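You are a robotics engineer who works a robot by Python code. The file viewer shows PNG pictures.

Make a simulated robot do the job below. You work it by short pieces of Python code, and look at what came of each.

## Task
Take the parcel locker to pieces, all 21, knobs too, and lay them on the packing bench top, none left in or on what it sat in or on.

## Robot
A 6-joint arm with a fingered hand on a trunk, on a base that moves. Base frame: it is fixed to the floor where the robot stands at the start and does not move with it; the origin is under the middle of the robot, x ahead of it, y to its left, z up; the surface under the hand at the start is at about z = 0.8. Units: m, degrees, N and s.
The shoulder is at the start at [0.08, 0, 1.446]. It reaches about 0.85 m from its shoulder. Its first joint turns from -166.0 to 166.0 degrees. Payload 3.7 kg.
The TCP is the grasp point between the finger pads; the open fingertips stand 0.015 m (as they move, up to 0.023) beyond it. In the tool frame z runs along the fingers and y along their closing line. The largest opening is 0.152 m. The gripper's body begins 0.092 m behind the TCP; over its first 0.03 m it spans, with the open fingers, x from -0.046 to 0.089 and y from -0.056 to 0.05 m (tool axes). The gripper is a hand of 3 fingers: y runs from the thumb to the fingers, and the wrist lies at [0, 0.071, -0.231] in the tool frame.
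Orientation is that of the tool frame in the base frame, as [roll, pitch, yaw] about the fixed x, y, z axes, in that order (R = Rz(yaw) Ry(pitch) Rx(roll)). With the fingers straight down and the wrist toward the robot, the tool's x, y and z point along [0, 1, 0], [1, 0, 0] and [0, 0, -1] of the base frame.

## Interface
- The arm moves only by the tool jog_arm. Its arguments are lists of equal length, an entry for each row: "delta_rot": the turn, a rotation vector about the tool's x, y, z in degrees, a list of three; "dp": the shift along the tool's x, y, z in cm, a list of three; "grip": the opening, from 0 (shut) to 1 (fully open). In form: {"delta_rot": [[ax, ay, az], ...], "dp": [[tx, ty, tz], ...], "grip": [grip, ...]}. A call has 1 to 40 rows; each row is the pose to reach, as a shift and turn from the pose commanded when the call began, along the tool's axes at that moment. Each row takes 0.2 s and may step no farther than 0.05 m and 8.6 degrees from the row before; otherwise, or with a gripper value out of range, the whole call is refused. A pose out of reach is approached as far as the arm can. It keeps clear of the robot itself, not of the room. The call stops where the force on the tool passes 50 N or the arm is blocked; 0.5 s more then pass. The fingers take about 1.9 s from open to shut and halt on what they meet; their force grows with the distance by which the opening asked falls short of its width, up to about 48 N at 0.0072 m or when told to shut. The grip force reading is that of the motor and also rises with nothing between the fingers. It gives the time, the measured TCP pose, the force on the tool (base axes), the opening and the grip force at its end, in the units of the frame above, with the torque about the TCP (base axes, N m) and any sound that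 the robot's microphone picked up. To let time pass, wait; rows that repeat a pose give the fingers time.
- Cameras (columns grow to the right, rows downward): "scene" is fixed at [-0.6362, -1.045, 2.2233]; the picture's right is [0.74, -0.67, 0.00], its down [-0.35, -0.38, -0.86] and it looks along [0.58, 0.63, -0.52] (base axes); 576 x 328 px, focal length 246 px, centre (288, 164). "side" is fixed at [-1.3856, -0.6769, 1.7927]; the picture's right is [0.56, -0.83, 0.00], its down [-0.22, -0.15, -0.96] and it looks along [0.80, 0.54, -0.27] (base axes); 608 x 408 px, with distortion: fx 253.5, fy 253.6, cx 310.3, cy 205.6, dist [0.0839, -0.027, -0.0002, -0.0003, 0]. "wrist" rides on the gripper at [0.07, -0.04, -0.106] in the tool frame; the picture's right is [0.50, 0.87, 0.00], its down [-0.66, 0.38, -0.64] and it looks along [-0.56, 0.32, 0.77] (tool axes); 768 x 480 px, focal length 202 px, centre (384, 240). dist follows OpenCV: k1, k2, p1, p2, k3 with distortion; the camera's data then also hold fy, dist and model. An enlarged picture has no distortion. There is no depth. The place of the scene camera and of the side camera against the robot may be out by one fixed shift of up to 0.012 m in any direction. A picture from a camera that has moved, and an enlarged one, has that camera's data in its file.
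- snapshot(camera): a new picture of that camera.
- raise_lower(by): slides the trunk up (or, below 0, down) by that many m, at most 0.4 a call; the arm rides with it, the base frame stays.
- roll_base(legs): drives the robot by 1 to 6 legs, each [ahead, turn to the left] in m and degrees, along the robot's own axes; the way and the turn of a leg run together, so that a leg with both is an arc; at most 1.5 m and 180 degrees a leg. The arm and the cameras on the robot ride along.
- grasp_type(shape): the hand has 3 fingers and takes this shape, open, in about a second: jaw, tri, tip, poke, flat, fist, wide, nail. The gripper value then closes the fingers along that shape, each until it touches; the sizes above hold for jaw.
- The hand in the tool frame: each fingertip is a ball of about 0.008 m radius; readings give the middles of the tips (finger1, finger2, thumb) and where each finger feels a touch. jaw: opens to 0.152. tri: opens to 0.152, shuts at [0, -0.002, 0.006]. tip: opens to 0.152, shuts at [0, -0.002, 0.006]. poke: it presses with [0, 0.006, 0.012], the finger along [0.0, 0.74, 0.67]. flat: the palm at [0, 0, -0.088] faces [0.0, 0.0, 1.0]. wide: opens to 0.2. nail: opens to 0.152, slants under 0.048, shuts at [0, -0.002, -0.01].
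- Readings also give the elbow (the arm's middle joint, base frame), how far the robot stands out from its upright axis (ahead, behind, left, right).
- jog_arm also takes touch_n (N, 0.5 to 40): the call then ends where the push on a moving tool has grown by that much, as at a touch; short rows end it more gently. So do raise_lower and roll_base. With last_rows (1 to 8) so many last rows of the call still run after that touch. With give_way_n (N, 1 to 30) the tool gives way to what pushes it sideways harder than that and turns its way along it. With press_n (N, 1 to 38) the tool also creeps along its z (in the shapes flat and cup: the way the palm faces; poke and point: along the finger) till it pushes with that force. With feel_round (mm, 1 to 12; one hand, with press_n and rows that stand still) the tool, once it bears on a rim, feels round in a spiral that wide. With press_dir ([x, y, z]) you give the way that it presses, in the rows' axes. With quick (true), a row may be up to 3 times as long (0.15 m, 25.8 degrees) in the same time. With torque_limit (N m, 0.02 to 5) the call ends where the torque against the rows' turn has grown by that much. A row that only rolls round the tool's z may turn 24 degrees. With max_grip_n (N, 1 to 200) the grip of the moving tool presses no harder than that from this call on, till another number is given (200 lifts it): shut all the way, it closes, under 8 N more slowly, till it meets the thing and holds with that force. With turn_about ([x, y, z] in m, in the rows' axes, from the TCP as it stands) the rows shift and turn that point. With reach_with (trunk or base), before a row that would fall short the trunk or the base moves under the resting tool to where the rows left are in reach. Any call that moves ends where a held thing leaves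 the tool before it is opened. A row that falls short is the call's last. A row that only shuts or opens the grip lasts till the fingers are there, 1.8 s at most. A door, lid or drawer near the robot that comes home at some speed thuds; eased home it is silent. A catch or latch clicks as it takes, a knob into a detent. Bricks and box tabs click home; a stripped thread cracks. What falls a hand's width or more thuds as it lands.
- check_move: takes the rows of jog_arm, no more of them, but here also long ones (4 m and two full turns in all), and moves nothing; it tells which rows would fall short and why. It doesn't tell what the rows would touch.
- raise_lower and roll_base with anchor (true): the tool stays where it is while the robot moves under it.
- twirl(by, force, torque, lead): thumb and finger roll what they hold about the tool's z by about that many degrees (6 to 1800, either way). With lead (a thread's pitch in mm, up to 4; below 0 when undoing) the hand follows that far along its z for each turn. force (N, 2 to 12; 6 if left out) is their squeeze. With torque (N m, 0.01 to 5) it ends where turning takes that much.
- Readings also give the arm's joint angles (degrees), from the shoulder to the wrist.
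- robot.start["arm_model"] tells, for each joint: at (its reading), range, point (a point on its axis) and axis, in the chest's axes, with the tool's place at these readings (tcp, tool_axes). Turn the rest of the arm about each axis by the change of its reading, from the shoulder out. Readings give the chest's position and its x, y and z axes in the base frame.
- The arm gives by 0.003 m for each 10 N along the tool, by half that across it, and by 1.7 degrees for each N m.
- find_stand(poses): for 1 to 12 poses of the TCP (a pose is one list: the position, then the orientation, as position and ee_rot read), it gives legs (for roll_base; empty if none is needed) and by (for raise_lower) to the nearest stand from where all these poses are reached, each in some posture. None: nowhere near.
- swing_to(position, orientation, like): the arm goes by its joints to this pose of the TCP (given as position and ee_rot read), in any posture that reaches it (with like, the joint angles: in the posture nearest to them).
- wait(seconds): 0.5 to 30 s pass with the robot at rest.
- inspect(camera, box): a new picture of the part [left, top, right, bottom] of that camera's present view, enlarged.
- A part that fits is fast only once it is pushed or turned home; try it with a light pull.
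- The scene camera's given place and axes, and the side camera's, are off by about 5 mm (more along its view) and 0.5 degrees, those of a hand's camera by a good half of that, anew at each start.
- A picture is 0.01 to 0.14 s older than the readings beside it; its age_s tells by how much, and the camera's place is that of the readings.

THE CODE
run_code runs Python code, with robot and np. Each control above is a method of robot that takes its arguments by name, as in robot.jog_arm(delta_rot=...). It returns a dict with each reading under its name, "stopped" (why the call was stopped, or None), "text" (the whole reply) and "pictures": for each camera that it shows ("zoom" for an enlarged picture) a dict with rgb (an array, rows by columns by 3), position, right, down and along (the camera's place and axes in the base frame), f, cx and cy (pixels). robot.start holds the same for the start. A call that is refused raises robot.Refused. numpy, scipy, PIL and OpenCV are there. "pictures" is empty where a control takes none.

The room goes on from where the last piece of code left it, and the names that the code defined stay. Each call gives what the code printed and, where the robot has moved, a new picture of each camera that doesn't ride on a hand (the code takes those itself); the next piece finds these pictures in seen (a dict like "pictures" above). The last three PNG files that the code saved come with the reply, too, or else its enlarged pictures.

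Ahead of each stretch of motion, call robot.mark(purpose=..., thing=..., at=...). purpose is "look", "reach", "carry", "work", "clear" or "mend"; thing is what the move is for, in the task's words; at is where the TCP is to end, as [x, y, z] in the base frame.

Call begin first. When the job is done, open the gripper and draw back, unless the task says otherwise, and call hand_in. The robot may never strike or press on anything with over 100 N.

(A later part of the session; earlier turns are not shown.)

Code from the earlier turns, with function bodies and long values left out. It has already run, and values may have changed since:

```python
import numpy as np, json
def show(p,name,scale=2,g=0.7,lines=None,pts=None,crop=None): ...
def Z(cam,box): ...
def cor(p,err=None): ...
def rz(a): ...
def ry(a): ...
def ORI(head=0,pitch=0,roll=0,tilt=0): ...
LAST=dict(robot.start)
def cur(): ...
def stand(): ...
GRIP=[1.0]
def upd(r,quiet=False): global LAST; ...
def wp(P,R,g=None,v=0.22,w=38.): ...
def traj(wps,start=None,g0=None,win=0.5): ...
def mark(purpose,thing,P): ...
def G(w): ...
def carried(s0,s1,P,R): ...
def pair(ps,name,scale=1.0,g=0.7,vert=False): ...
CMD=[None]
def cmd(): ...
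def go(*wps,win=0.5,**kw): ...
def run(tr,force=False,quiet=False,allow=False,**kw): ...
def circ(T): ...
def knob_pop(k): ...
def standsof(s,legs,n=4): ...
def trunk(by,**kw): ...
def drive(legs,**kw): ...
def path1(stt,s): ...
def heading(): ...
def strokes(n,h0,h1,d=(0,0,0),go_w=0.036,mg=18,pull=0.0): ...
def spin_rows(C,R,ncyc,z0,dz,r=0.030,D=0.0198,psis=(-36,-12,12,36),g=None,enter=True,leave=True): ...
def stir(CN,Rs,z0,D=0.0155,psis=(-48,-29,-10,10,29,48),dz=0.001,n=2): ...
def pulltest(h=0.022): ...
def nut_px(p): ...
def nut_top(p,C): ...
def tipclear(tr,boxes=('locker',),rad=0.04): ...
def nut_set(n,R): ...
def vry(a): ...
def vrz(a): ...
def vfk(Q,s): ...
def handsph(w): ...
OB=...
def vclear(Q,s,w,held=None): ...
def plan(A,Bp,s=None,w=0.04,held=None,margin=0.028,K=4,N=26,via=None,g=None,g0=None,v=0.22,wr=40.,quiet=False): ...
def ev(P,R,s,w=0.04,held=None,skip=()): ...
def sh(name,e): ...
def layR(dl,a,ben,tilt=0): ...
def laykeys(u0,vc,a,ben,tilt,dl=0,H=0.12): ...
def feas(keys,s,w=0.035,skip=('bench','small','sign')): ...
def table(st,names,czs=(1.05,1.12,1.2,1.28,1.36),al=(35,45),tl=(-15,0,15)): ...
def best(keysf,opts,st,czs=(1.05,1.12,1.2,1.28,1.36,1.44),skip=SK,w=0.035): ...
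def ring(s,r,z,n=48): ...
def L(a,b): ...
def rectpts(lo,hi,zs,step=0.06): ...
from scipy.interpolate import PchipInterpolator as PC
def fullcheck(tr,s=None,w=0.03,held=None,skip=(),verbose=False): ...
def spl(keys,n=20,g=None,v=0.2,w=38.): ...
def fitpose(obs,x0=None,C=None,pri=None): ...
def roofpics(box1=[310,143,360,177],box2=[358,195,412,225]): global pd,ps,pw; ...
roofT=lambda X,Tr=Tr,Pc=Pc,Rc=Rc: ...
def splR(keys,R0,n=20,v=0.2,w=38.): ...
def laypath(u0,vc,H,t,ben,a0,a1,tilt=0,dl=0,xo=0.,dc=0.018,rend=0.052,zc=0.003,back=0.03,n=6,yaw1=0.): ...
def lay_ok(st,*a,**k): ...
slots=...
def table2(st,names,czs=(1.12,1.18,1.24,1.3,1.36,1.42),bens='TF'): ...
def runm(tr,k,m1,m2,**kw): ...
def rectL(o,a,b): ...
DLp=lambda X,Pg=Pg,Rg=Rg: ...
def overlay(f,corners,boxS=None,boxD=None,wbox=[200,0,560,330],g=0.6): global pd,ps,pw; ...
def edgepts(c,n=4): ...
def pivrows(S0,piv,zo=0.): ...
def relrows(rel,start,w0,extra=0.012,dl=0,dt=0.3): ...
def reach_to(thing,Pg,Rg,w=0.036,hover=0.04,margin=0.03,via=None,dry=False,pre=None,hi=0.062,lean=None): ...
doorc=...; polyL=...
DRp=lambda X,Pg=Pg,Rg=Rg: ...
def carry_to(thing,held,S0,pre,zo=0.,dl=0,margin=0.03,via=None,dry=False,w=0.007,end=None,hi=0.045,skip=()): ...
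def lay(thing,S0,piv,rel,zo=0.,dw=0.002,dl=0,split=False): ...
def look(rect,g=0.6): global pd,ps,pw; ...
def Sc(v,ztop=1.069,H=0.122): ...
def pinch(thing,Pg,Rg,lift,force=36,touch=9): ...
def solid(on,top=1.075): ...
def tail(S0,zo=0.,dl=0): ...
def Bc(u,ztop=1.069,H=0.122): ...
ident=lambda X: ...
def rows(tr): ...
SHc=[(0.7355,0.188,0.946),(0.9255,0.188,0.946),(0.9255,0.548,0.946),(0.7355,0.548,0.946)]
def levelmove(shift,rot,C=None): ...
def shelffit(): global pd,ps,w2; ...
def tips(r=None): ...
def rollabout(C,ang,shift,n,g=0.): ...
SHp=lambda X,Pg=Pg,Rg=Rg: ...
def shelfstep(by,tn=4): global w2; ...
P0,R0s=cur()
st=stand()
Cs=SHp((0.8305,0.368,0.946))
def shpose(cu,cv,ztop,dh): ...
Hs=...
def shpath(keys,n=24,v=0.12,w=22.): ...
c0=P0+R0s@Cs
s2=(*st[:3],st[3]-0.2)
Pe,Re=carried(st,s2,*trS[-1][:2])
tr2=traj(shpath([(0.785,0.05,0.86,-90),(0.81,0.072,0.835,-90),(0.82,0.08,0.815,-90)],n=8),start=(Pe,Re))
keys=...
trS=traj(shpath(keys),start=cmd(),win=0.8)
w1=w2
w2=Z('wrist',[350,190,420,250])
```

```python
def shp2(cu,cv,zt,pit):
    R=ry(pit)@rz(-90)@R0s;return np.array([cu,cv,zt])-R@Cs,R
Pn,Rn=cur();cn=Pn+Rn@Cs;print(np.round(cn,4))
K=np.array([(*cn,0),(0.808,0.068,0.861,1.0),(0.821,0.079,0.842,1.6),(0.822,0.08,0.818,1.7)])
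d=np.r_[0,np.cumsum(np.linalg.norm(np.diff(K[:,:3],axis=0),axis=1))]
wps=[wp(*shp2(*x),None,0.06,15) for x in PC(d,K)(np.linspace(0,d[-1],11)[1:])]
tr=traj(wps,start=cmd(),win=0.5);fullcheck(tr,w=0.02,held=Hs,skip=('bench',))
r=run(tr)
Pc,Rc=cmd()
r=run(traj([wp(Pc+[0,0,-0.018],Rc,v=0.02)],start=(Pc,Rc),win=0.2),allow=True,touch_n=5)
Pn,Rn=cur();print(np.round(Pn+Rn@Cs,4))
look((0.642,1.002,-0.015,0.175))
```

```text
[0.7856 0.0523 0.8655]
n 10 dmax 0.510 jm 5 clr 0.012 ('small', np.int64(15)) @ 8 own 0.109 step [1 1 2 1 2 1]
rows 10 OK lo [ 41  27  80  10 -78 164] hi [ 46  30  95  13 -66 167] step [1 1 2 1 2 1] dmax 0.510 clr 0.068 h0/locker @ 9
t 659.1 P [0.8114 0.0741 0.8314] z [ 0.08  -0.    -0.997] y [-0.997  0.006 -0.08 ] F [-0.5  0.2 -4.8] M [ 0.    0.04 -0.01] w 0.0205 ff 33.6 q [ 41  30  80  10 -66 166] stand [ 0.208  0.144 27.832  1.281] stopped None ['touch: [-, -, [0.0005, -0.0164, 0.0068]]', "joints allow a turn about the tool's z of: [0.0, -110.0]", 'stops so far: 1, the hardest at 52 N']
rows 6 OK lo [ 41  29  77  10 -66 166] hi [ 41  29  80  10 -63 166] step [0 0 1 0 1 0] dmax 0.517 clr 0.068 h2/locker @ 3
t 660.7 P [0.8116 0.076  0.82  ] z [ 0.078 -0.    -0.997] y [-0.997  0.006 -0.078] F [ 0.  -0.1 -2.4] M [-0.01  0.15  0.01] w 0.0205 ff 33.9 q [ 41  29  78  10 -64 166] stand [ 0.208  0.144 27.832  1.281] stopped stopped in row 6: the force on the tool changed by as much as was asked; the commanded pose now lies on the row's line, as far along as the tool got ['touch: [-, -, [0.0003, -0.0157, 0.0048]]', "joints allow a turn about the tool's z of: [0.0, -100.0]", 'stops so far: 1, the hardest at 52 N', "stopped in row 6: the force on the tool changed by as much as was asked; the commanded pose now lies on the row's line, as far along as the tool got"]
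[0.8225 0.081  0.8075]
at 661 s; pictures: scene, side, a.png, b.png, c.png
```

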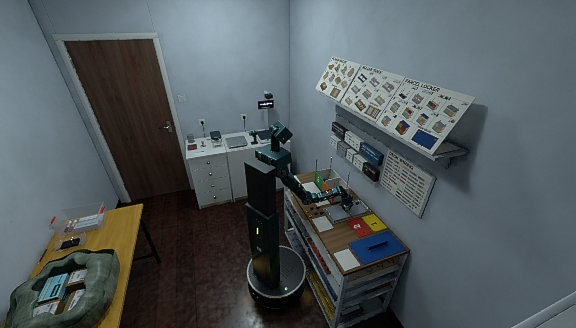

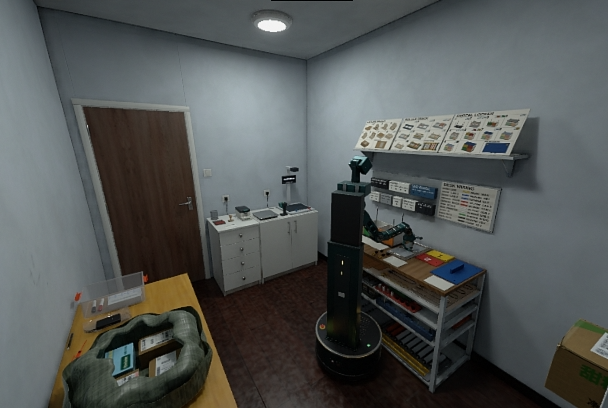

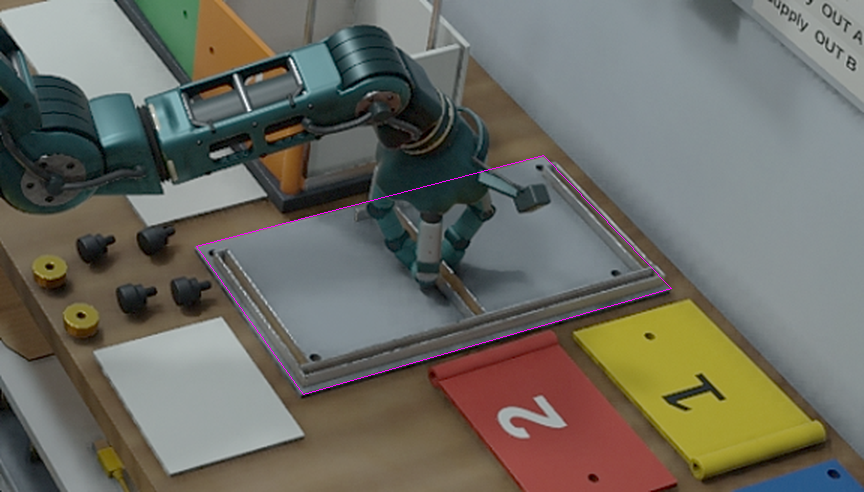

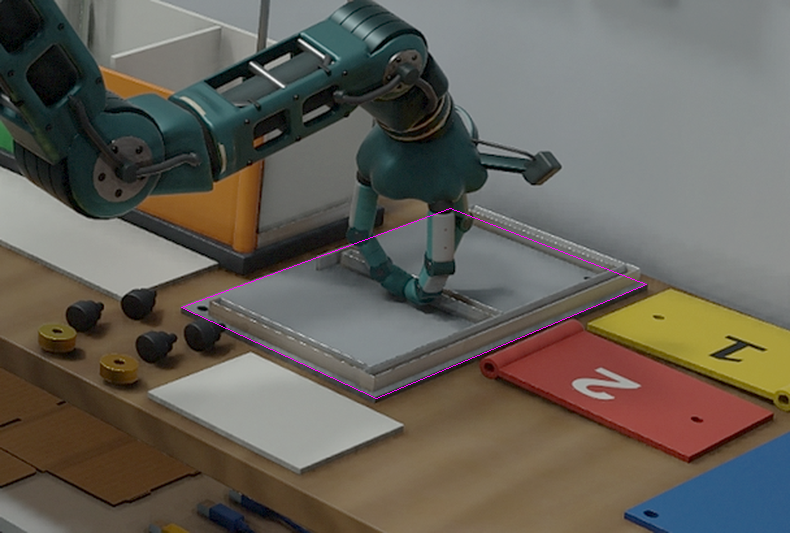

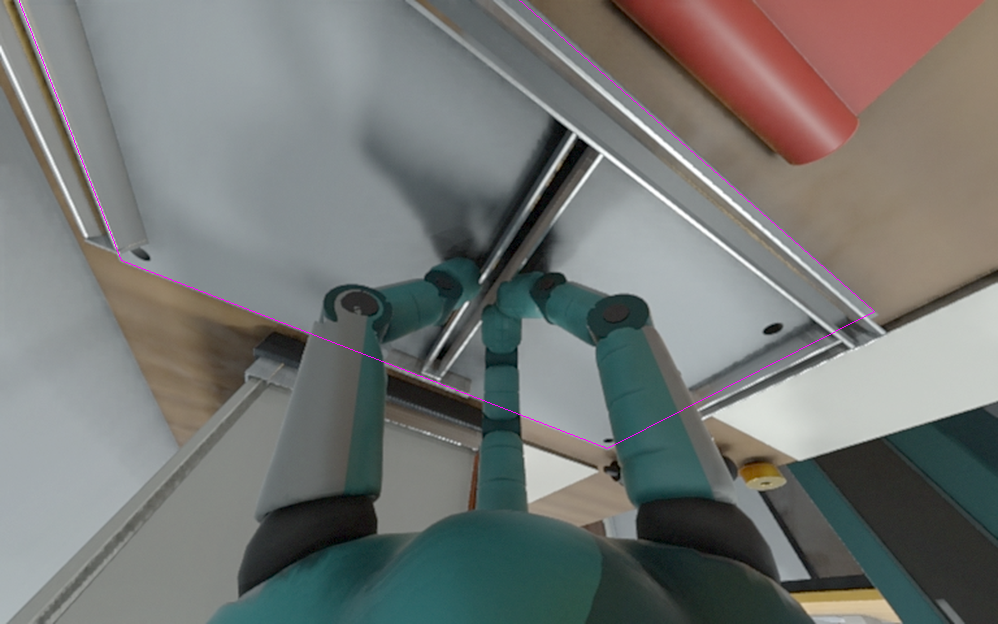

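```python
print(slots)
for ben,a0,a1 in (('T',35,47),('F',45,48)):
    S0,piv,rel=laypath(0.624,-0.1215,0.1175,0.005,ben,a0,a1,0,xo=-0.024,dc=0.018,rend=0.042,back=0.028,zc=0.0045)
    print(ben,np.round(S0[0],3),'y',np.round(S0[1][:,1],2),'z',np.round(S0[1][:,2],2),'end',np.round(piv[-1][0],3),np.round(piv[-1][1][:,2],2),'rel',np.round(rel[-1][0],3))
```

```text
{'D4': (0.89, -0.1215, -0.023), 'D3': (0.757, -0.1215, -0.023), 'D3r': (0.757, -0.1215, 0.023), 'D2': (0.624, -0.1215, 0.023), 'D1': (0.492, -0.157, 0.024), 'D1l': (0.492, -0.157, -0.024), 'Sa': (0.492, 0.02, 0), 'Sb': (0.492, -0.339, 0), 'F2': (0.612, 0.38, 0), 'F1': (0.483, 0.385, 0), 'L1': (0.49, 0.645, 0), 'L2': (0.622, 0.645, 0), 'L3': (0.757, 0.645, 0), 'L4': (0.89, 0.645, 0), 'D2l': (0.624, -0.1215, -0.024)}
T [ 0.658 -0.146  0.867] y [0.57 0.   0.82] z [ 0.82  0.   -0.57] end [ 0.646 -0.146  0.834] [ 0.68  0.   -0.73] rel [ 0.635 -0.146  0.849]
F [ 0.667 -0.146  0.876] y [-0.71  0.   -0.71] z [ 0.71 -0.   -0.71] end [ 0.639 -0.146  0.827] [ 0.67 -0.   -0.74] rel [ 0.62  -0.146  0.835]
at 661 s; pictures: none, as the robot has not moved
```

```python
st=stand();print(st)
OB['shelf']=([0.642,-0.015,0.8],[1.002,0.176,0.819])
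D3c=doorc((0.7475,0.5365),1.0,-1,0.9395);D4c=doorc((0.7485,0.2005),4.0,1,0.9395)
ln=polyL(D3c)+polyL(D4c)
ps=Z('scene',[312,172,346,204]);pd=Z('side',[360,216,400,246])
show(cor(ps),'a.png',1.8,g=0.6,lines=ln);show(cor(pd),'b.png',1.8,g=0.6,lines=ln)
for name,Pg,hd in (('d3',(0.743,0.482,0.927),181),('d4',(0.738,0.255,0.927),184)):
  for tl in (-35,-25,-12,0,12,25,35):
    for pit in (0,-10):
        R=ORI(hd,pit,0,tl)
        e1=ev(np.array(Pg),R,st,0.036,skip=('lower',));e2=ev(np.array(Pg)+[0,0,0.265],R,(*st[:3],1.476),0.01,skip=('lower',))
        if e1['jm']>-8 and e2['jm']>-8: print(name,tl,pit,np.round(R[:,2],2),np.round(e1['q']),'%.3f'%e1['clr'],e1['what'][0],'|',np.round(e2['q']),'jm %.0f %.0f'%(e1['jm'],e2['jm']))
```

```text
(np.float64(0.2083501567315699), np.float64(0.1440885567626043), np.float64(27.831517669794795), np.float64(1.2809999999999997))
d3 -35 0 [-0.01  0.57 -0.82] [   5.   28.   96.   10.  -74. -143.] 0.022 rodFL | [   5.   35.  102.   10.  -86. -141.] jm 29 29
d3 -35 -10 [ 0.13  0.58 -0.81] [   3.   23.  102.    7.  -66. -145.] 0.023 rodFL | [   3.   29.  108.    6.  -78. -144.] jm 27 28
d3 -25 0 [-0.01  0.42 -0.91] [   1.   32.   94.    0.  -80. -145.] 0.021 rodFL | [   1.   39.   99.    0.  -91. -144.] jm 27 24
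d3 -25 -10 [ 0.15  0.43 -0.89] [  -1.   26.  101.   -4.  -72. -145.] 0.022 rodFL | [  -1.   33.  106.   -4.  -85. -146.] jm 27 26
d3 -12 0 [-0.    0.21 -0.98] [  -5.   37.   88.  -12.  -85. -147.] 0.019 rodFL | [  -5.   44.   92.  -12.  -96. -150.] jm 25 19
d3 -12 -10 [ 0.17  0.21 -0.96] [  -7.   31.   96.  -18.  -79. -147.] 0.020 rodFL | [  -7.   38.  101.  -17.  -90. -150.] jm 25 22
d3 0 0 [ 0.  0. -1.] [  -9.   42.   80.  -22.  -88. -150.] 0.006 rodFL | [  -9.   48.   84.  -23.  -97. -154.] jm 22 18
d3 0 -10 [ 0.17  0.   -0.98] [ -12.   36.   88.  -29.  -82. -148.] 0.007 rodFL | [ -12.   42.   93.  -29.  -92. -154.] jm 24 18
d3 12 0 [ 0.   -0.21 -0.98] [ -14.   47.   68.  -33.  -88. -151.] -0.020 rodFL | [ -14.   52.   73.  -33.  -97. -156.] jm 21 16
d3 12 -10 [ 0.17 -0.2  -0.96] [ -17.   41.   78.  -40.  -84. -149.] -0.015 rodFL | [ -17.   46.   83.  -40.  -93. -156.] jm 23 16
d3 25 0 [ 0.01 -0.42 -0.91] [ -18.   54.   51.  -43.  -87. -149.] -0.039 rodFL | [ -18.   57.   58.  -43.  -95. -157.] jm 23 15
d3 25 -10 [ 0.16 -0.42 -0.89] [ -20.   47.   61.  -51.  -85. -146.] -0.036 rodFL | [ -20.   51.   68.  -51.  -92. -155.] jm 26 17
d3 35 0 [ 0.01 -0.57 -0.82] [ -20.   65.   22.  -51.  -81. -140.] -0.041 rodFL | [ -20.   63.   41.  -50.  -92. -154.] jm 20 18
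d3 35 -10 [ 0.15 -0.57 -0.81] [ -22.   54.   41.  -59.  -84. -141.] -0.039 rodFL | [ -22.   56.   53.  -58.  -91. -152.] jm 31 20
d4 -35 0 [-0.04  0.57 -0.82] [  37.   25.  103.   35.  -88. -168.] -0.042 rodFR | [  37.   31.  109.   35.  -98. -161.] jm 4 11
d4 -35 -10 [ 0.1   0.58 -0.81] [  38.   19.  109.   38.  -80. -174.] -0.039 rodFR | [  38.   26.  115.   37.  -91. -165.] jm -2 7
d4 -25 0 [-0.03  0.42 -0.91] [  32.   25.  106.   24.  -91. -169.] -0.040 rodFR | [  32.   33.  111.   25. -103. -164.] jm 3 8
d4 -25 -10 [ 0.13  0.43 -0.89] [  33.   19.  113.   26.  -83. -173.] -0.036 rodFR | [  33.   27.  119.   26.  -95. -167.] jm -1 5
d4 -12 0 [-0.01  0.21 -0.98] [  25.   27.  109.   10.  -95. -172.] -0.020 rodFR | [  25.   35.  113.   10. -107. -170.] jm -0 2
d4 -12 -10 [ 0.15  0.22 -0.96] [  25.   20.  117.   10.  -86. -174.] -0.016 rodFR | [  25.   28.  122.   10.  -99. -171.] jm -2 1
d4 0 0 [ 0.  0. -1.] [  18.   27.  109.   -4.  -96. -176.] 0.006 rodFR | [  18.   36.  113.   -4. -108. -177.] jm -4 -5
d4 0 -10 [ 0.17  0.01 -0.98] [  17.   21.  117.   -5.  -87. -175.] 0.001 rodFR | [  17.   29.  121.   -5. -101. -177.] jm -3 -5
d4 12 0 [ 0.01 -0.21 -0.98] [  11.   28.  106.  -17.  -96. -179.] 0.015 rodFR | [  11.   36.  110.  -18. -107.  177.] jm -7 -5
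d4 12 -10 [ 0.18 -0.2  -0.96] [  10.   21.  114.  -20.  -87. -177.] -0.008 rodFR | [  10.   30.  119.  -20. -100.  178.] jm -5 -6
d4 25 0 [ 0.03 -0.42 -0.91] [  4.  28. 101. -31. -93. 178.] 0.021 rodFR | [   4.   35.  106.  -32. -104.  172.] jm -6 0
d4 25 -10 [ 0.19 -0.41 -0.89] [   3.   22.  108.  -35.  -86. -178.] 0.015 rodFR | [  3.  30. 114. -35. -96. 174.] jm -6 -2
d4 35 0 [ 0.04 -0.57 -0.82] [ -0.  28.  96. -41. -91. 177.] 0.022 rodFR | [  -0.   35.  102.  -42. -100.  169.] jm -5 3
d4 35 -10 [ 0.18 -0.56 -0.81] [  -2.   23.  102.  -46.  -84. -177.] 0.023 rodFR | [ -2.  29. 108. -46. -93. 173.] jm -5 -1
at 661 s; pictures: a.png, b.png
```

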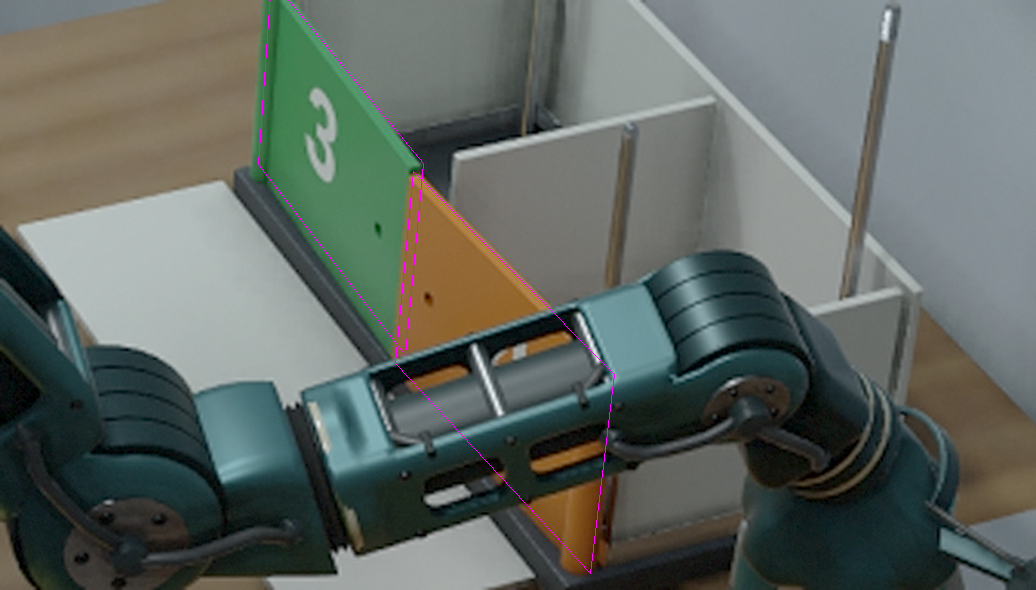

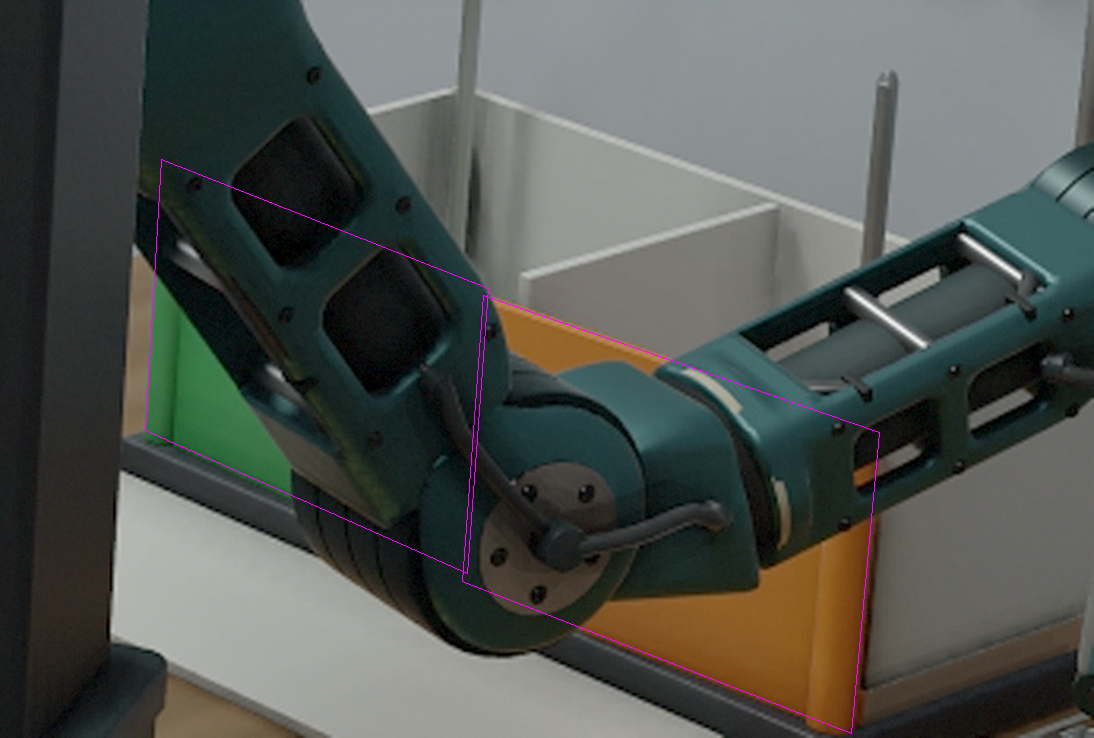

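```python
def doorgrip(h,ang,side,tl,s=0.055,ztop=0.9395):
    d=np.array([-np.sin(np.radians(ang)),side*np.cos(np.radians(ang))]);R=ORI(180+side*ang,0,0,tl)
    return np.r_[np.array(h)+d*s,ztop-0.012]+R[:,1]*0.005,R
for ang in (14,18,22):
    for tl in (10,15,20):
        Pg,Rg=doorgrip((0.7485,0.2005),ang,1,tl)
        e1=ev(Pg,Rg,st,0.056,skip=('lower',));e2=ev(Pg+[0,0,0.265],Rg,(*st[:3],1.476),0.01,skip=('lower',))
        print(ang,tl,np.round(Pg,4),np.round(e1['q']),'%.3f'%e1['clr'],e1['what'],'|',np.round(e2['q']),'jm %.0f %.0f'%(e1['jm'],e2['jm']))
for tl in (10,15,20):
    S0,piv,rel=laypath(0.628,-0.1215,0.1175,0.005,'T',35,47,tl,xo=0.024,dc=0.018,rend=0.042,back=0.028,zc=0.0045)
    for cz in (1.3,1.36,1.42,1.476):
        print(tl,cz,[ (np.round(e['q']).astype(int).tolist(),round(e['d'],3),round(e['clr'],3),e['what'][0]) for e in (ev(P,R,(*st[:3],cz),0.01,skip=('d2',)) for P,R in (S0,piv[-1][:2]))])
```

```text
14 10 [0.7303 0.2527 0.9275] [ 14.  26. 111.  -8. -96. 173.] 0.016 ('rodFR', np.int64(6)) | [  14.   34.  115.   -8. -109.  171.] jm -1 1
14 15 [0.7303 0.2527 0.9275] [ 11.  25. 110. -13. -95. 171.] 0.016 ('rodFR', np.int64(6)) | [  11.   34.  115.  -14. -107.  168.] jm 1 4
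14 20 [0.7303 0.2527 0.9275] [  8.  25. 110. -19. -94. 170.] 0.016 ('rodFR', np.int64(6)) | [   8.   33.  114.  -20. -106.  166.] jm 2 6
18 10 [0.7267 0.2513 0.9275] [ 15.  25. 112.  -5. -96. 169.] 0.015 ('rodFR', np.int64(5)) | [  15.   33.  117.   -5. -109.  168.] jm 3 4
18 15 [0.7267 0.2513 0.9275] [ 12.  24. 112. -10. -95. 168.] 0.016 ('rodFR', np.int64(6)) | [  12.   33.  117.  -11. -108.  165.] jm 4 7
18 20 [0.7267 0.2513 0.9275] [  9.  24. 112. -16. -94. 167.] 0.016 ('rodFR', np.int64(6)) | [   9.   32.  117.  -17. -106.  163.] jm 5 9
22 10 [0.7233 0.2496 0.9275] [ 16.  24. 114.  -1. -97. 166.] 0.015 ('rodFR', np.int64(5)) | [  16.   33.  118.   -1. -110.  166.] jm 6 5
22 15 [0.7233 0.2496 0.9275] [ 13.  23. 114.  -7. -96. 164.] 0.016 ('rodFR', np.int64(6)) | [  13.   32.  119.   -7. -109.  163.] jm 8 6
22 20 [0.7233 0.2496 0.9275] [ 10.  22. 114. -13. -94. 163.] 0.017 ('rodFR', np.int64(6)) | [  10.   31.  119.  -13. -107.  160.] jm 9 8
Traceback (most recent call last):
  File "code191", line 12, in <module>
    print(tl,cz,[ (np.round(e['q']).astype(int).tolist(),round(e['d'],3),round(e['clr'],3),e['what'][0]) for e in (ev(P,R,(*st[:3],cz),0.01,skip=('d2',)) for P,R in (S0,piv[-1][:2]))])
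                                                                                                                  ^^^^^^^^^^^^^^^^^^^^^^^^^^^^^^^^^^^^^^^^^^^^^^^^^^^^^^^^^^^^^^^^^^^^
  File "code191", line 12, in <genexpr>
    print(tl,cz,[ (np.round(e['q']).astype(int).tolist(),round(e['d'],3),round(e['clr'],3),e['what'][0]) for e in (ev(P,R,(*st[:3],cz),0.01,skip=('d2',)) for P,R in (S0,piv[-1][:2]))])
                                                                                                                                                              ^^^
ValueError: too many values to unpack (expected 2)
at 661 s; pictures: none, as the robot has not moved
```

```python
for nm,(u0,vc,xo),tls in (('D2',(0.628,-0.1215,0.024),(10,15)),('D1',(0.495,-0.16,-0.024),(-12,))):
  for tl in tls:
    S0,piv,rel=laypath(u0,vc,0.1175,0.005,'T',35,47,tl,xo=xo,dc=0.018,rend=0.042,back=0.028,zc=0.0045)
    for cz in (1.3,1.36,1.42,1.476):
        print(nm,tl,cz,[ (np.round(e['q']).astype(int).tolist(),round(e['d'],3),round(e['col'],3)) for e in (ev(k[0],k[1],(*st[:3],cz),0.01,skip=('d2',)) for k in (S0,piv[-1],rel[-1]))])
Pg,Rg=doorgrip((0.7485,0.2005),19,1,14)
Pc,Rc=cmd()
pre=[wp(Pc+[0,0,0.035],Rc,G(0.044),v=0.1)]
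sv=GRIP[0];GRIP[0]=G(0.04)
tr=reach_to('door 4',Pg,Rg,w=0.058,hover=0.036,pre=pre,dry=True,margin=0.028);GRIP[0]=sv
fullcheck(tr,w=0.058,verbose=True)
```

```text
D2 10 1.3 [([81, 19, 93, 17, -109, -55], np.float64(0.468), np.float64(0.095)), ([78, 22, 87, 7, -113, -54], np.float64(0.488), np.float64(0.109)), ([79, 21, 92, 8, -117, -55], np.float64(0.473), np.float64(0.105))]
D2 10 1.36 [([81, 17, 83, 16, -97, -58], np.float64(0.502), np.float64(0.092)), ([78, 21, 76, 7, -101, -56], np.float64(0.521), np.float64(0.107)), ([79, 19, 81, 7, -105, -56], np.float64(0.506), np.float64(0.101))]
D2 10 1.42 [([81, 18, 68, 16, -84, -62], np.float64(0.54), np.float64(0.094)), ([78, 23, 60, 7, -87, -57], np.float64(0.559), np.float64(0.111)), ([79, 20, 67, 7, -91, -58], np.float64(0.543), np.float64(0.103))]
D2 10 1.476 [([81, 23, 48, 17, -69, -67], np.float64(0.58), np.float64(0.103)), ([78, 30, 34, 7, -68, -60], np.float64(0.598), np.float64(0.132)), ([79, 24, 47, 7, -76, -60], np.float64(0.582), np.float64(0.113))]
D2 15 1.3 [([82, 22, 88, 19, -110, -59], np.float64(0.485), np.float64(0.098)), ([79, 25, 82, 9, -114, -58], np.float64(0.504), np.float64(0.113)), ([80, 24, 86, 10, -118, -59], np.float64(0.491), np.float64(0.109))]
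D2 15 1.36 [([82, 21, 77, 18, -99, -63], np.float64(0.518), np.float64(0.096)), ([79, 24, 70, 9, -101, -60], np.float64(0.537), np.float64(0.112)), ([80, 23, 75, 9, -106, -61], np.float64(0.522), np.float64(0.105))]
D2 15 1.42 [([82, 22, 61, 18, -85, -68], np.float64(0.556), np.float64(0.099)), ([79, 27, 52, 9, -86, -63], np.float64(0.574), np.float64(0.12)), ([80, 24, 60, 9, -92, -63], np.float64(0.559), np.float64(0.109))]
D2 15 1.476 [([82, 28, 37, 19, -68, -73], np.float64(0.594), np.float64(0.116)), ([79, 39, 13, 10, -61, -67], np.float64(0.612), np.float64(0.158)), ([80, 31, 35, 9, -74, -66], np.float64(0.597), np.float64(0.128))]
D1 -12 1.3 [([99, 8, 108, 11, -103, -59], np.float64(0.414), np.float64(0.056)), ([95, 10, 105, -2, -105, -59], np.float64(0.427), np.float64(0.063)), ([96, 10, 108, -1, -109, -61], np.float64(0.415), np.float64(0.06))]
D1 -12 1.36 [([99, 6, 98, 10, -91, -61], np.float64(0.453), np.float64(0.058)), ([95, 8, 94, -1, -93, -59], np.float64(0.465), np.float64(0.063)), ([96, 7, 98, -1, -96, -61], np.float64(0.452), np.float64(0.061))]
D1 -12 1.42 [([99, 6, 85, 11, -78, -64], np.float64(0.495), np.float64(0.058)), ([95, 8, 81, -1, -79, -59], np.float64(0.508), np.float64(0.063)), ([96, 7, 85, -1, -83, -60], np.float64(0.493), np.float64(0.061))]
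D1 -12 1.476 [([99, 9, 69, 12, -65, -66], np.float64(0.538), np.float64(0.056)), ([95, 11, 64, -2, -66, -58], np.float64(0.55), np.float64(0.062)), ([96, 9, 70, -1, -70, -60], np.float64(0.535), np.float64(0.06))]
plan cost 2.07 len 0.48 clr 0.020 (shelf, sphere 6, at 0) own 0.224 zmax 1.111
n 15 dmax 0.512 jm 4 clr -0.010 ('shelf', np.int64(6)) @ 0 own 0.219 step [4 3 6 6 5 1]
[0.812 0.076 0.824] [ 41  29  79  10 -65 166] d 0.512 clr -0.010 ('shelf', np.int64(6)) col 0.219 jm 6(5)
[0.812 0.076 0.837] [ 41  30  81  10 -67 167] d 0.507 clr 0.002 ('shelf', np.int64(9)) col 0.221 jm 5(5)
[0.813 0.08  0.862] [ 40  31  85   8 -71 167] d 0.496 clr 0.026 ('shelf', np.int64(9)) col 0.227 jm 5(5)
[0.818 0.089 0.895] [ 38  32  89   5 -76 168] d 0.482 clr 0.036 ('lower', np.int64(10)) col 0.238 jm 4(5)
[0.824 0.102 0.932] [ 35  35  93   1 -81 168] d 0.470 clr 0.027 ('lower', np.int64(10)) col 0.253 jm 4(5)
[0.829 0.117 0.966] [ 31  37  96  -3 -84 168] d 0.459 clr 0.029 ('lower', np.int64(11)) col 0.269 jm 4(5)
[0.831 0.134 1.   ] [ 28  39  99  -8 -88 168] d 0.450 clr 0.026 ('rodFR', np.int64(1)) col 0.285 jm 4(5)
[0.829 0.153 1.032] [ 24  41 102 -12 -91 168] d 0.437 clr 0.027 ('rodFR', np.int64(10)) col 0.299 jm 4(5)
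[0.819 0.174 1.063] [ 20  43 107 -16 -95 168] d 0.421 clr 0.026 ('rodFR', np.int64(10)) col 0.311 jm 4(5)
[0.8   0.197 1.089] [  16   43  113  -21 -100  168] d 0.398 clr 0.026 ('rodFR', np.int64(9)) col 0.319 jm 4(5)
[0.773 0.219 1.104] [  12   43  119  -25 -105  167] d 0.374 clr 0.022 ('rodFR', np.int64(6)) col 0.323 jm 5(5)
[0.746 0.24  1.099] [   8   41  123  -27 -109  167] d 0.354 clr 0.019 ('rodFR', np.int64(6)) col 0.319 jm 5(5)
[0.727 0.253 1.074] [   7   38  125  -25 -111  167] d 0.348 clr 0.024 ('rodFR', np.int64(6)) col 0.306 jm 4(4)
[0.721 0.259 1.039] [   8   35  123  -20 -110  167] d 0.357 clr 0.029 ('rodFR', np.int64(6)) col 0.291 jm 5(5)
[0.721 0.26  1.005] [  10   32  119  -14 -108  167] d 0.371 clr 0.025 ('rodFR', np.int64(6)) col 0.278 jm 5(5)
[0.723 0.257 0.98 ] [  11   30  117  -10 -105  167] d 0.382 clr 0.021 ('rodFR', np.int64(6)) col 0.267 jm 5(5)
[0.725 0.254 0.968] [  12   29  116   -9 -103  166] d 0.386 clr 0.010 ('lower', np.int64(12)) col 0.260 jm 6(5)
[0.725 0.253 0.964] [  12   28  116   -9 -102  166] d 0.387 clr 0.006 ('lower', np.int64(12)) col 0.258 jm 6(5)
n 18 dmax 0.512 jm 4 clr -0.010 ('shelf', np.int64(6)) @ 0 own 0.219 step [4 3 6 6 5 1]
at 661 s; pictures: none, as the robot has not moved
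```

```python
Pc,Rc=cmd();mark('clear','shelf',Pc+[0,0,0.035])
r=run([(Pc+[0,0,-0.0012],Rc,0.),(Pc+[0,0,-0.0015],Rc,G(0.024)),(Pc+[0,0,-0.001],Rc,G(0.034)),(Pc+[0,0,-0.0005],Rc,G(0.042))])
tips()
Pc,Rc=cmd()
pre=[wp(Pc+[0,0,0.035],Rc,G(0.044),v=0.1)]
tr=reach_to('door 4',Pg,Rg,w=0.058,hover=0.036,pre=pre,dry=True,margin=0.03)
cm=robot.check_move(**rows(tr))['text'];print(cm[:200]);assert cm.startswith('every')
r=runm(tr,2,('clear','shelf',Pc+[0,0,0.035]),('reach','door 4',Pg))
ln=polyL(D4c)
pw=Z('wrist',[200,60,560,360]);show(cor(pw),'c.png',1.2,g=0.6,lines=ln)
ps=Z('scene',[314,172,374,216]);show(cor(ps),'a.png',1.6,g=0.6,lines=ln+rectL([0.642,-0.015,0.806],[0.36,0,0],[0,0.19,0]))
pd=Z('side',[360,206,410,246]);show(cor(pd),'b.png',1.5,g=0.6,lines=ln)
```

```text
rows 4 OK lo [ 41  29  78  10 -64 166] hi [ 41  29  78  10 -64 166] step [0 0 0 0 0 0] dmax 0.515 clr 0.067 h2/locker @ 0
t 662.5 P [0.8126 0.0757 0.8223] z [ 0.082 -0.002 -0.997] y [-0.997  0.006 -0.082] F [-0.   0.6  6.5] M [-0.    0.11  0.03] w 0.0453 ff 0.1 q [ 41  30  78  10 -64 166] stand [ 0.207  0.145 27.837  1.28 ] stopped None ['touch: [[0.0237, 0.0203, 0.0157], [-0.0244, 0.0195, 0.015], -]', "joints allow a turn about the tool's z of: [0.0, -100.0]", 'stops so far: 1, the hardest at 52 N']
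tips tool [[0.0267, 0.0158, 0.0064], [-0.0272, 0.0159, 0.006], [-0.0005, -0.0303, 0.0066]] touch [[0.0237, 0.0203, 0.0157], [-0.0244, 0.0195, 0.015], None]
tips bench [[0.7973, 0.0491, 0.8147], [0.7975, 0.103, 0.815], [0.8434, 0.076, 0.8182]]
plan cost 2.13 len 0.50 clr 0.022 (shelf, sphere 9, at 0) own 0.225 zmax 1.109
n 16 dmax 0.513 jm 4 clr -0.009 ('shelf', np.int64(9)) @ 0 own 0.220 step [5 5 3 4 5 1]
every row is in reach
fingertips at the last pose, as now bent (base frame): [[0.751, -0.066, 0.962], [0.753, -0.014, 0.949], [0.798, -0.042, 0.955]]
rows 2 OK lo [ 41  30  79  10 -67 166] hi [ 41  30  80  10 -65 167] step [0 0 2 0 2 0] dmax 0.513 clr 0.067 h0/locker @ 1
rows 17 OK lo [   6   28   83  -19 -109  167] hi [ 40  50 116   9 -71 168] step [5 5 3 4 5 1] dmax 0.500 clr 0.061 h0/locker @ 1
t 667.5 P [0.7251 0.2525 0.9622] z [ 0.08 -0.23 -0.97] y [-0.947 -0.322 -0.002] F [ 0.1 -0.3 -0.6] M [ 0.   -0.01  0.02] w 0.057 ff 0.0 q [  12   28  116   -9 -102  166] stand [ 0.207  0.144 27.837  1.28 ] stopped None ["joints allow a turn about the tool's z of: [0.0, -40.0]", 'stops so far: 1, the hardest at 52 N']
at 668 s; pictures: scene, side, c.png, a.png, b.png
```

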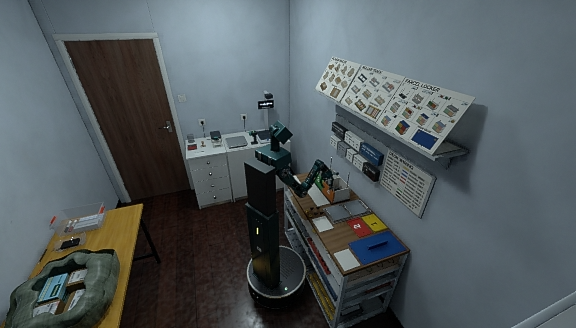

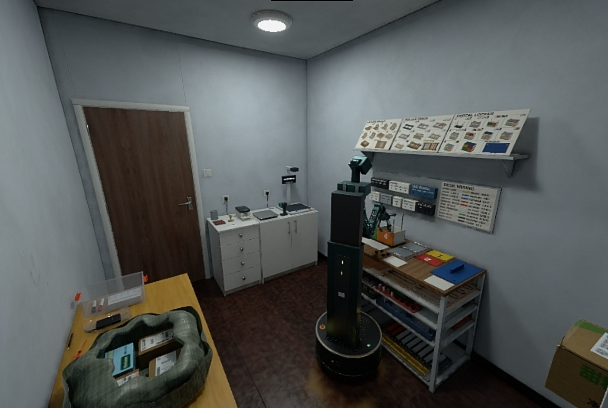

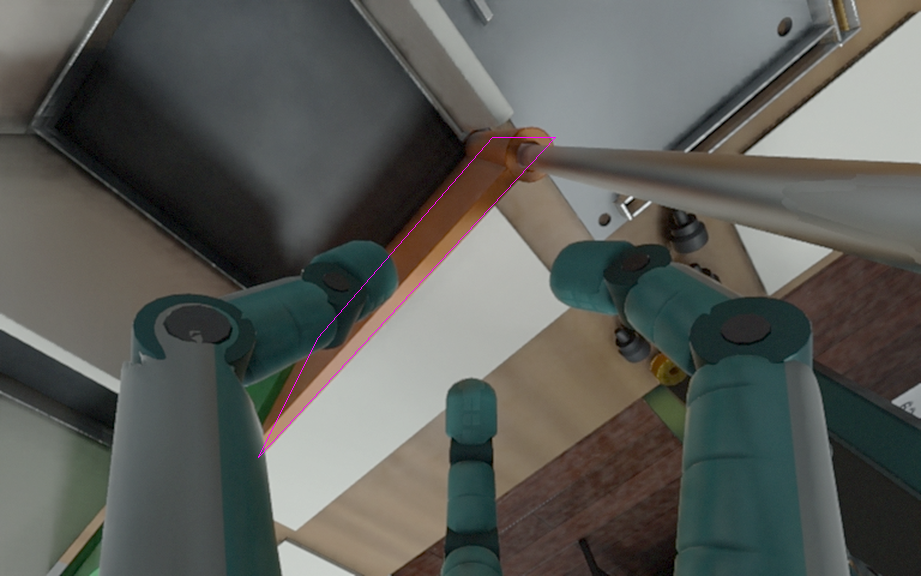

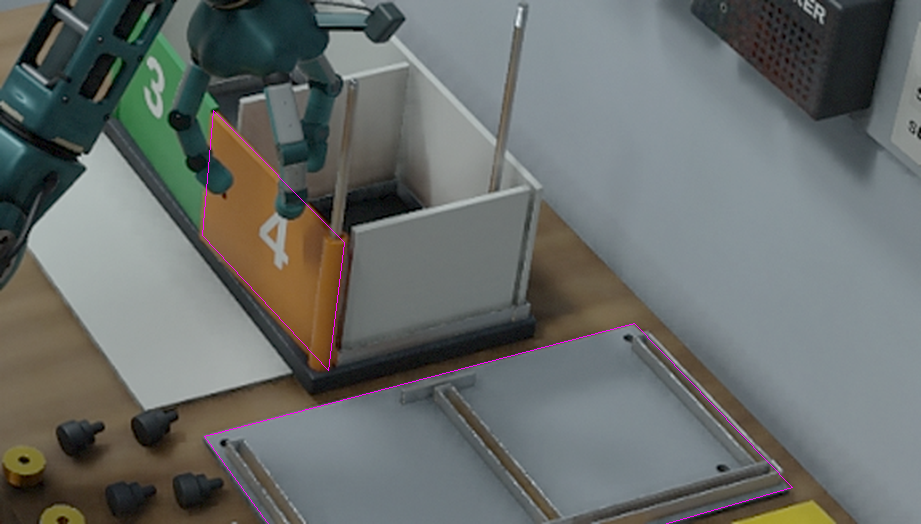

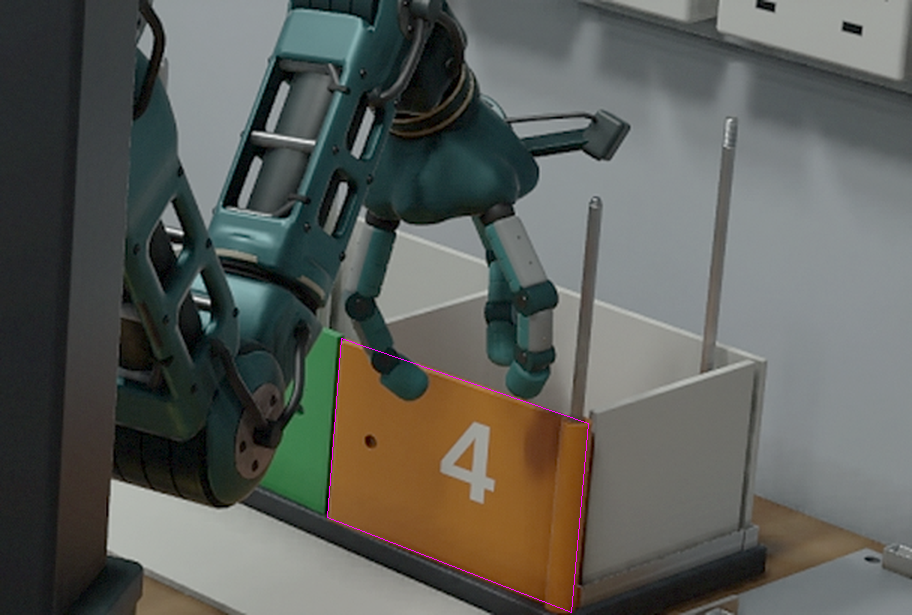

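```python
T=Pg+np.array(LAST['fingertips'])@Rg.T;n4=np.array([np.cos(np.radians(3.5)),np.sin(np.radians(3.5))])
print('tips from door plane',np.round((T[:,:2]-[0.7495,0.2005])@n4,4),np.round(T,3))
assert (T[2,:2]-[0.7495,0.2005])@n4>0.0135
go(wp(Pg,Rg,v=0.06,w=20),win=0.3)
Pc,Rc=cmd()
r=run([(Pc,Rc,G(x)) for x in (0.046,0.036,0.026,0.016,0.008,0,0,0)],max_grip_n=36)
T=tips();P,R=cur()
D4o=doorc((0.7485,0.2005),19,1,0.9395)
D4p=lambda X,P=P,R=R:(np.array(X)-P)@R
overlay(D4p,D4o,boxS=[310,172,354,208],boxD=[360,210,404,246])
```

```text
tips from door plane [-0.0302 -0.0467  0.0157] [[0.718 0.214 0.93 ]
 [0.698 0.273 0.913]
 [0.761 0.262 0.922]]
rows 5 OK lo [  12   24  113   -9 -102  167] hi [ 12  28 115  -8 -96 167] step [0 1 1 0 2 0] dmax 0.398 clr 0.030 h0/locker @ 4
t 668.9 P [0.7253 0.2517 0.9274] z [ 0.08 -0.23 -0.97] y [-0.947 -0.322 -0.002] F [-0.  -0.2 -0.2] M [ 0.03 -0.02 -0.01] w 0.057 ff 0.0 q [ 12  24 113  -8 -95 167] stand [ 0.207  0.144 27.832  1.28 ] stopped None ["joints allow a turn about the tool's z of: [0.0, -50.0]", 'stops so far: 1, the hardest at 52 N']
rows 8 OK lo [ 12  24 113  -8 -96 167] hi [ 12  24 113  -8 -96 167] step [0 0 0 0 0 0] dmax 0.398 clr 0.030 h0/locker @ 0
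t 672.1 P [0.7259 0.2518 0.9279] z [ 0.078 -0.231 -0.97 ] y [-0.947 -0.321 -0.   ] F [-0.5 -0.4  2.4] M [-0.02  0.11 -0.05] w 0.0245 ff 36.0 q [ 12  24 113  -8 -96 167] stand [ 0.207  0.144 27.832  1.28 ] stopped None ['mean force: [-0.23, 0.23, 0.55]', 'touch: [-, [-0.0015, 0.0006, 0.0044], [0.0005, -0.0093, 0.0023]]', "joints allow a turn about the tool's z of: [0.0, -50.0]", 'stops so far: 1, the hardest at 52 N']
tips tool [[0.0066, 0.0027, -0.0005], [-0.0043, 0.0031, 0.0007], [-0.0001, -0.0137, 0.0018]] touch [None, [-0.0015, 0.0006, 0.0044], [0.0005, -0.0093, 0.0023]]
tips bench [[0.7254, 0.245, 0.93], [0.7217, 0.2546, 0.9262], [0.739, 0.2559, 0.9261]]
at 672 s; pictures: scene, side, a.png, b.png, c.png
```

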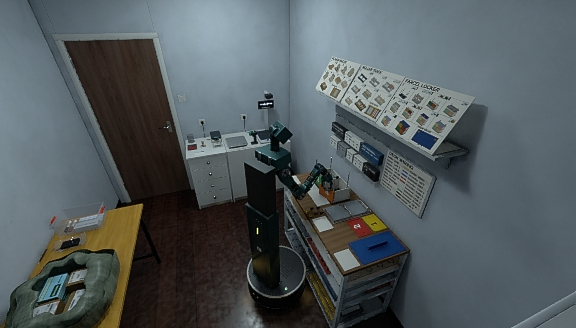

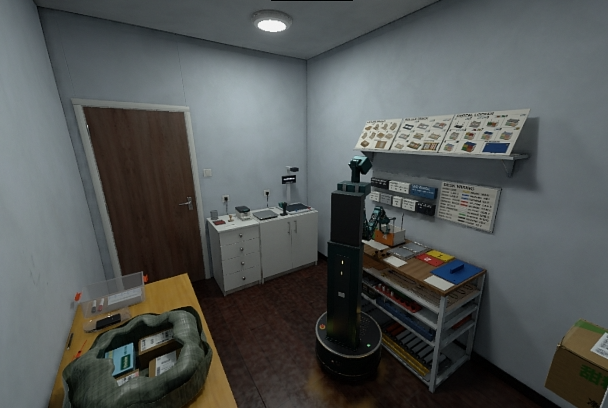

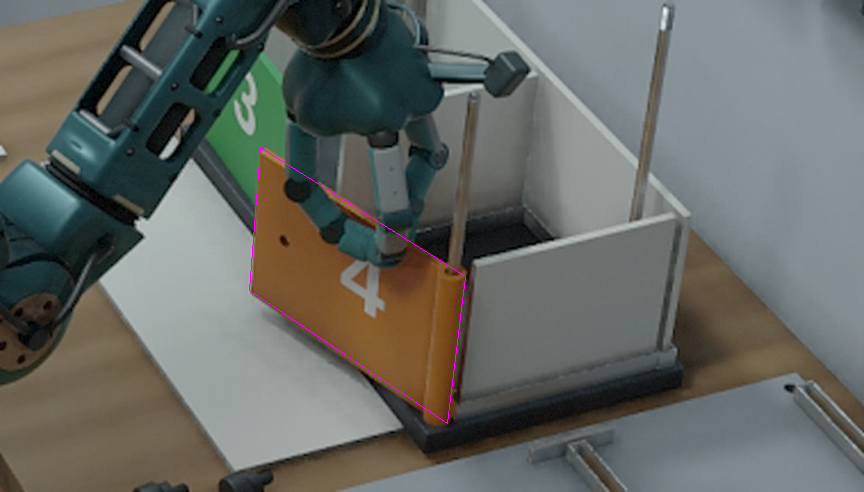

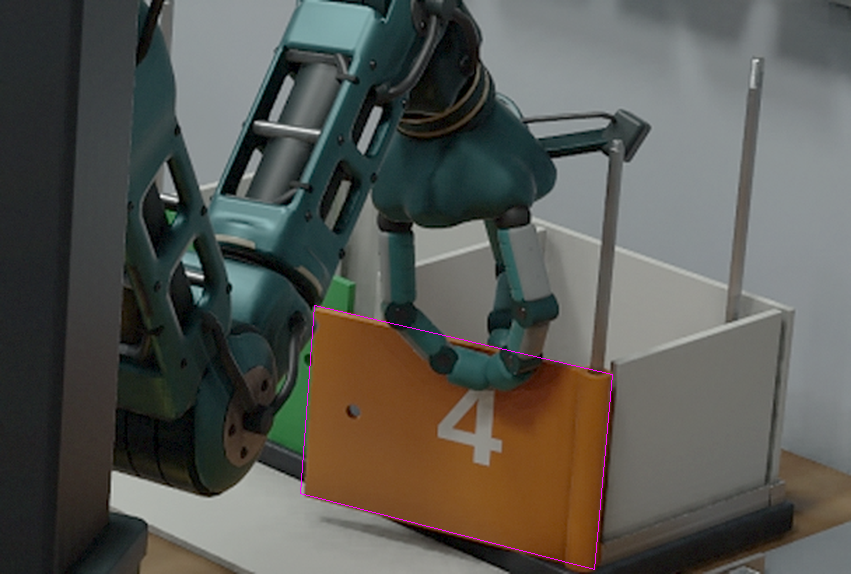

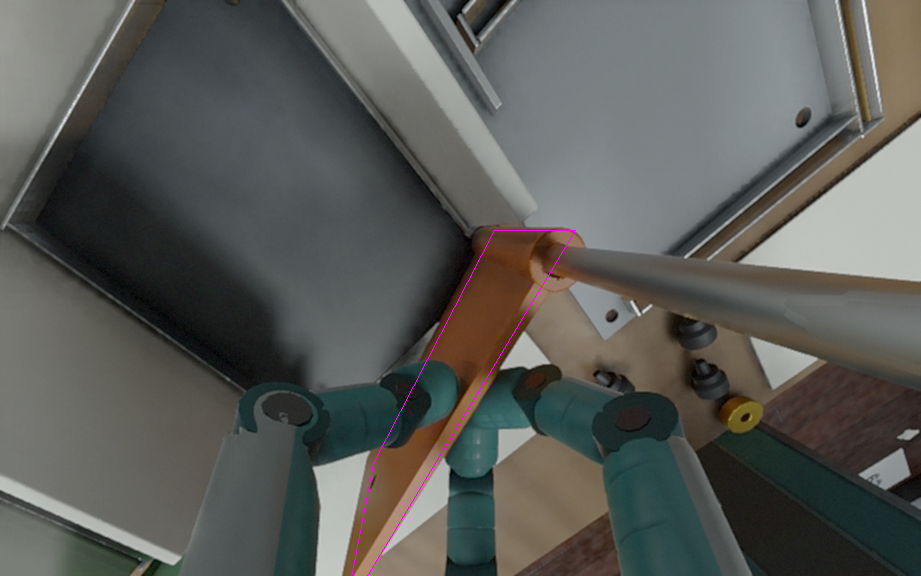

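```python
P,R=cur();mark('work','door 4',P+[0,0,0.27])
r=upd(robot.raise_lower(by=0.197,touch_n=9));CMD[0]=None;tips()
overlay(D4p,D4o,boxS=[306,148,354,188],boxD=[360,186,408,226])
```

```text
t 684.9 P [0.727  0.2515 1.124 ] z [ 0.079 -0.229 -0.97 ] y [-0.947 -0.322 -0.002] F [ 0.   1.2 -1.4] M [0.   0.08 0.01] w 0.024 ff 36.0 q [ 12  24 113  -8 -96 167] stand [ 0.207  0.145 27.832  1.474] stopped None ['touch: [-, -, [-0.0002, -0.0093, 0.0011]]', 'stops so far: 1, the hardest at 52 N']
tips tool [[0.0055, 0.0037, -0.0011], [-0.0043, 0.0031, 0.0007], [-0.0001, -0.0137, 0.0018]] touch [None, None, [-0.0002, -0.0093, 0.0011]]
tips bench [[0.7252, 0.2455, 1.1264], [0.7228, 0.2543, 1.1223], [0.7401, 0.2556, 1.1223]]
at 685 s; pictures: scene, side, a.png, b.png, c.png
```

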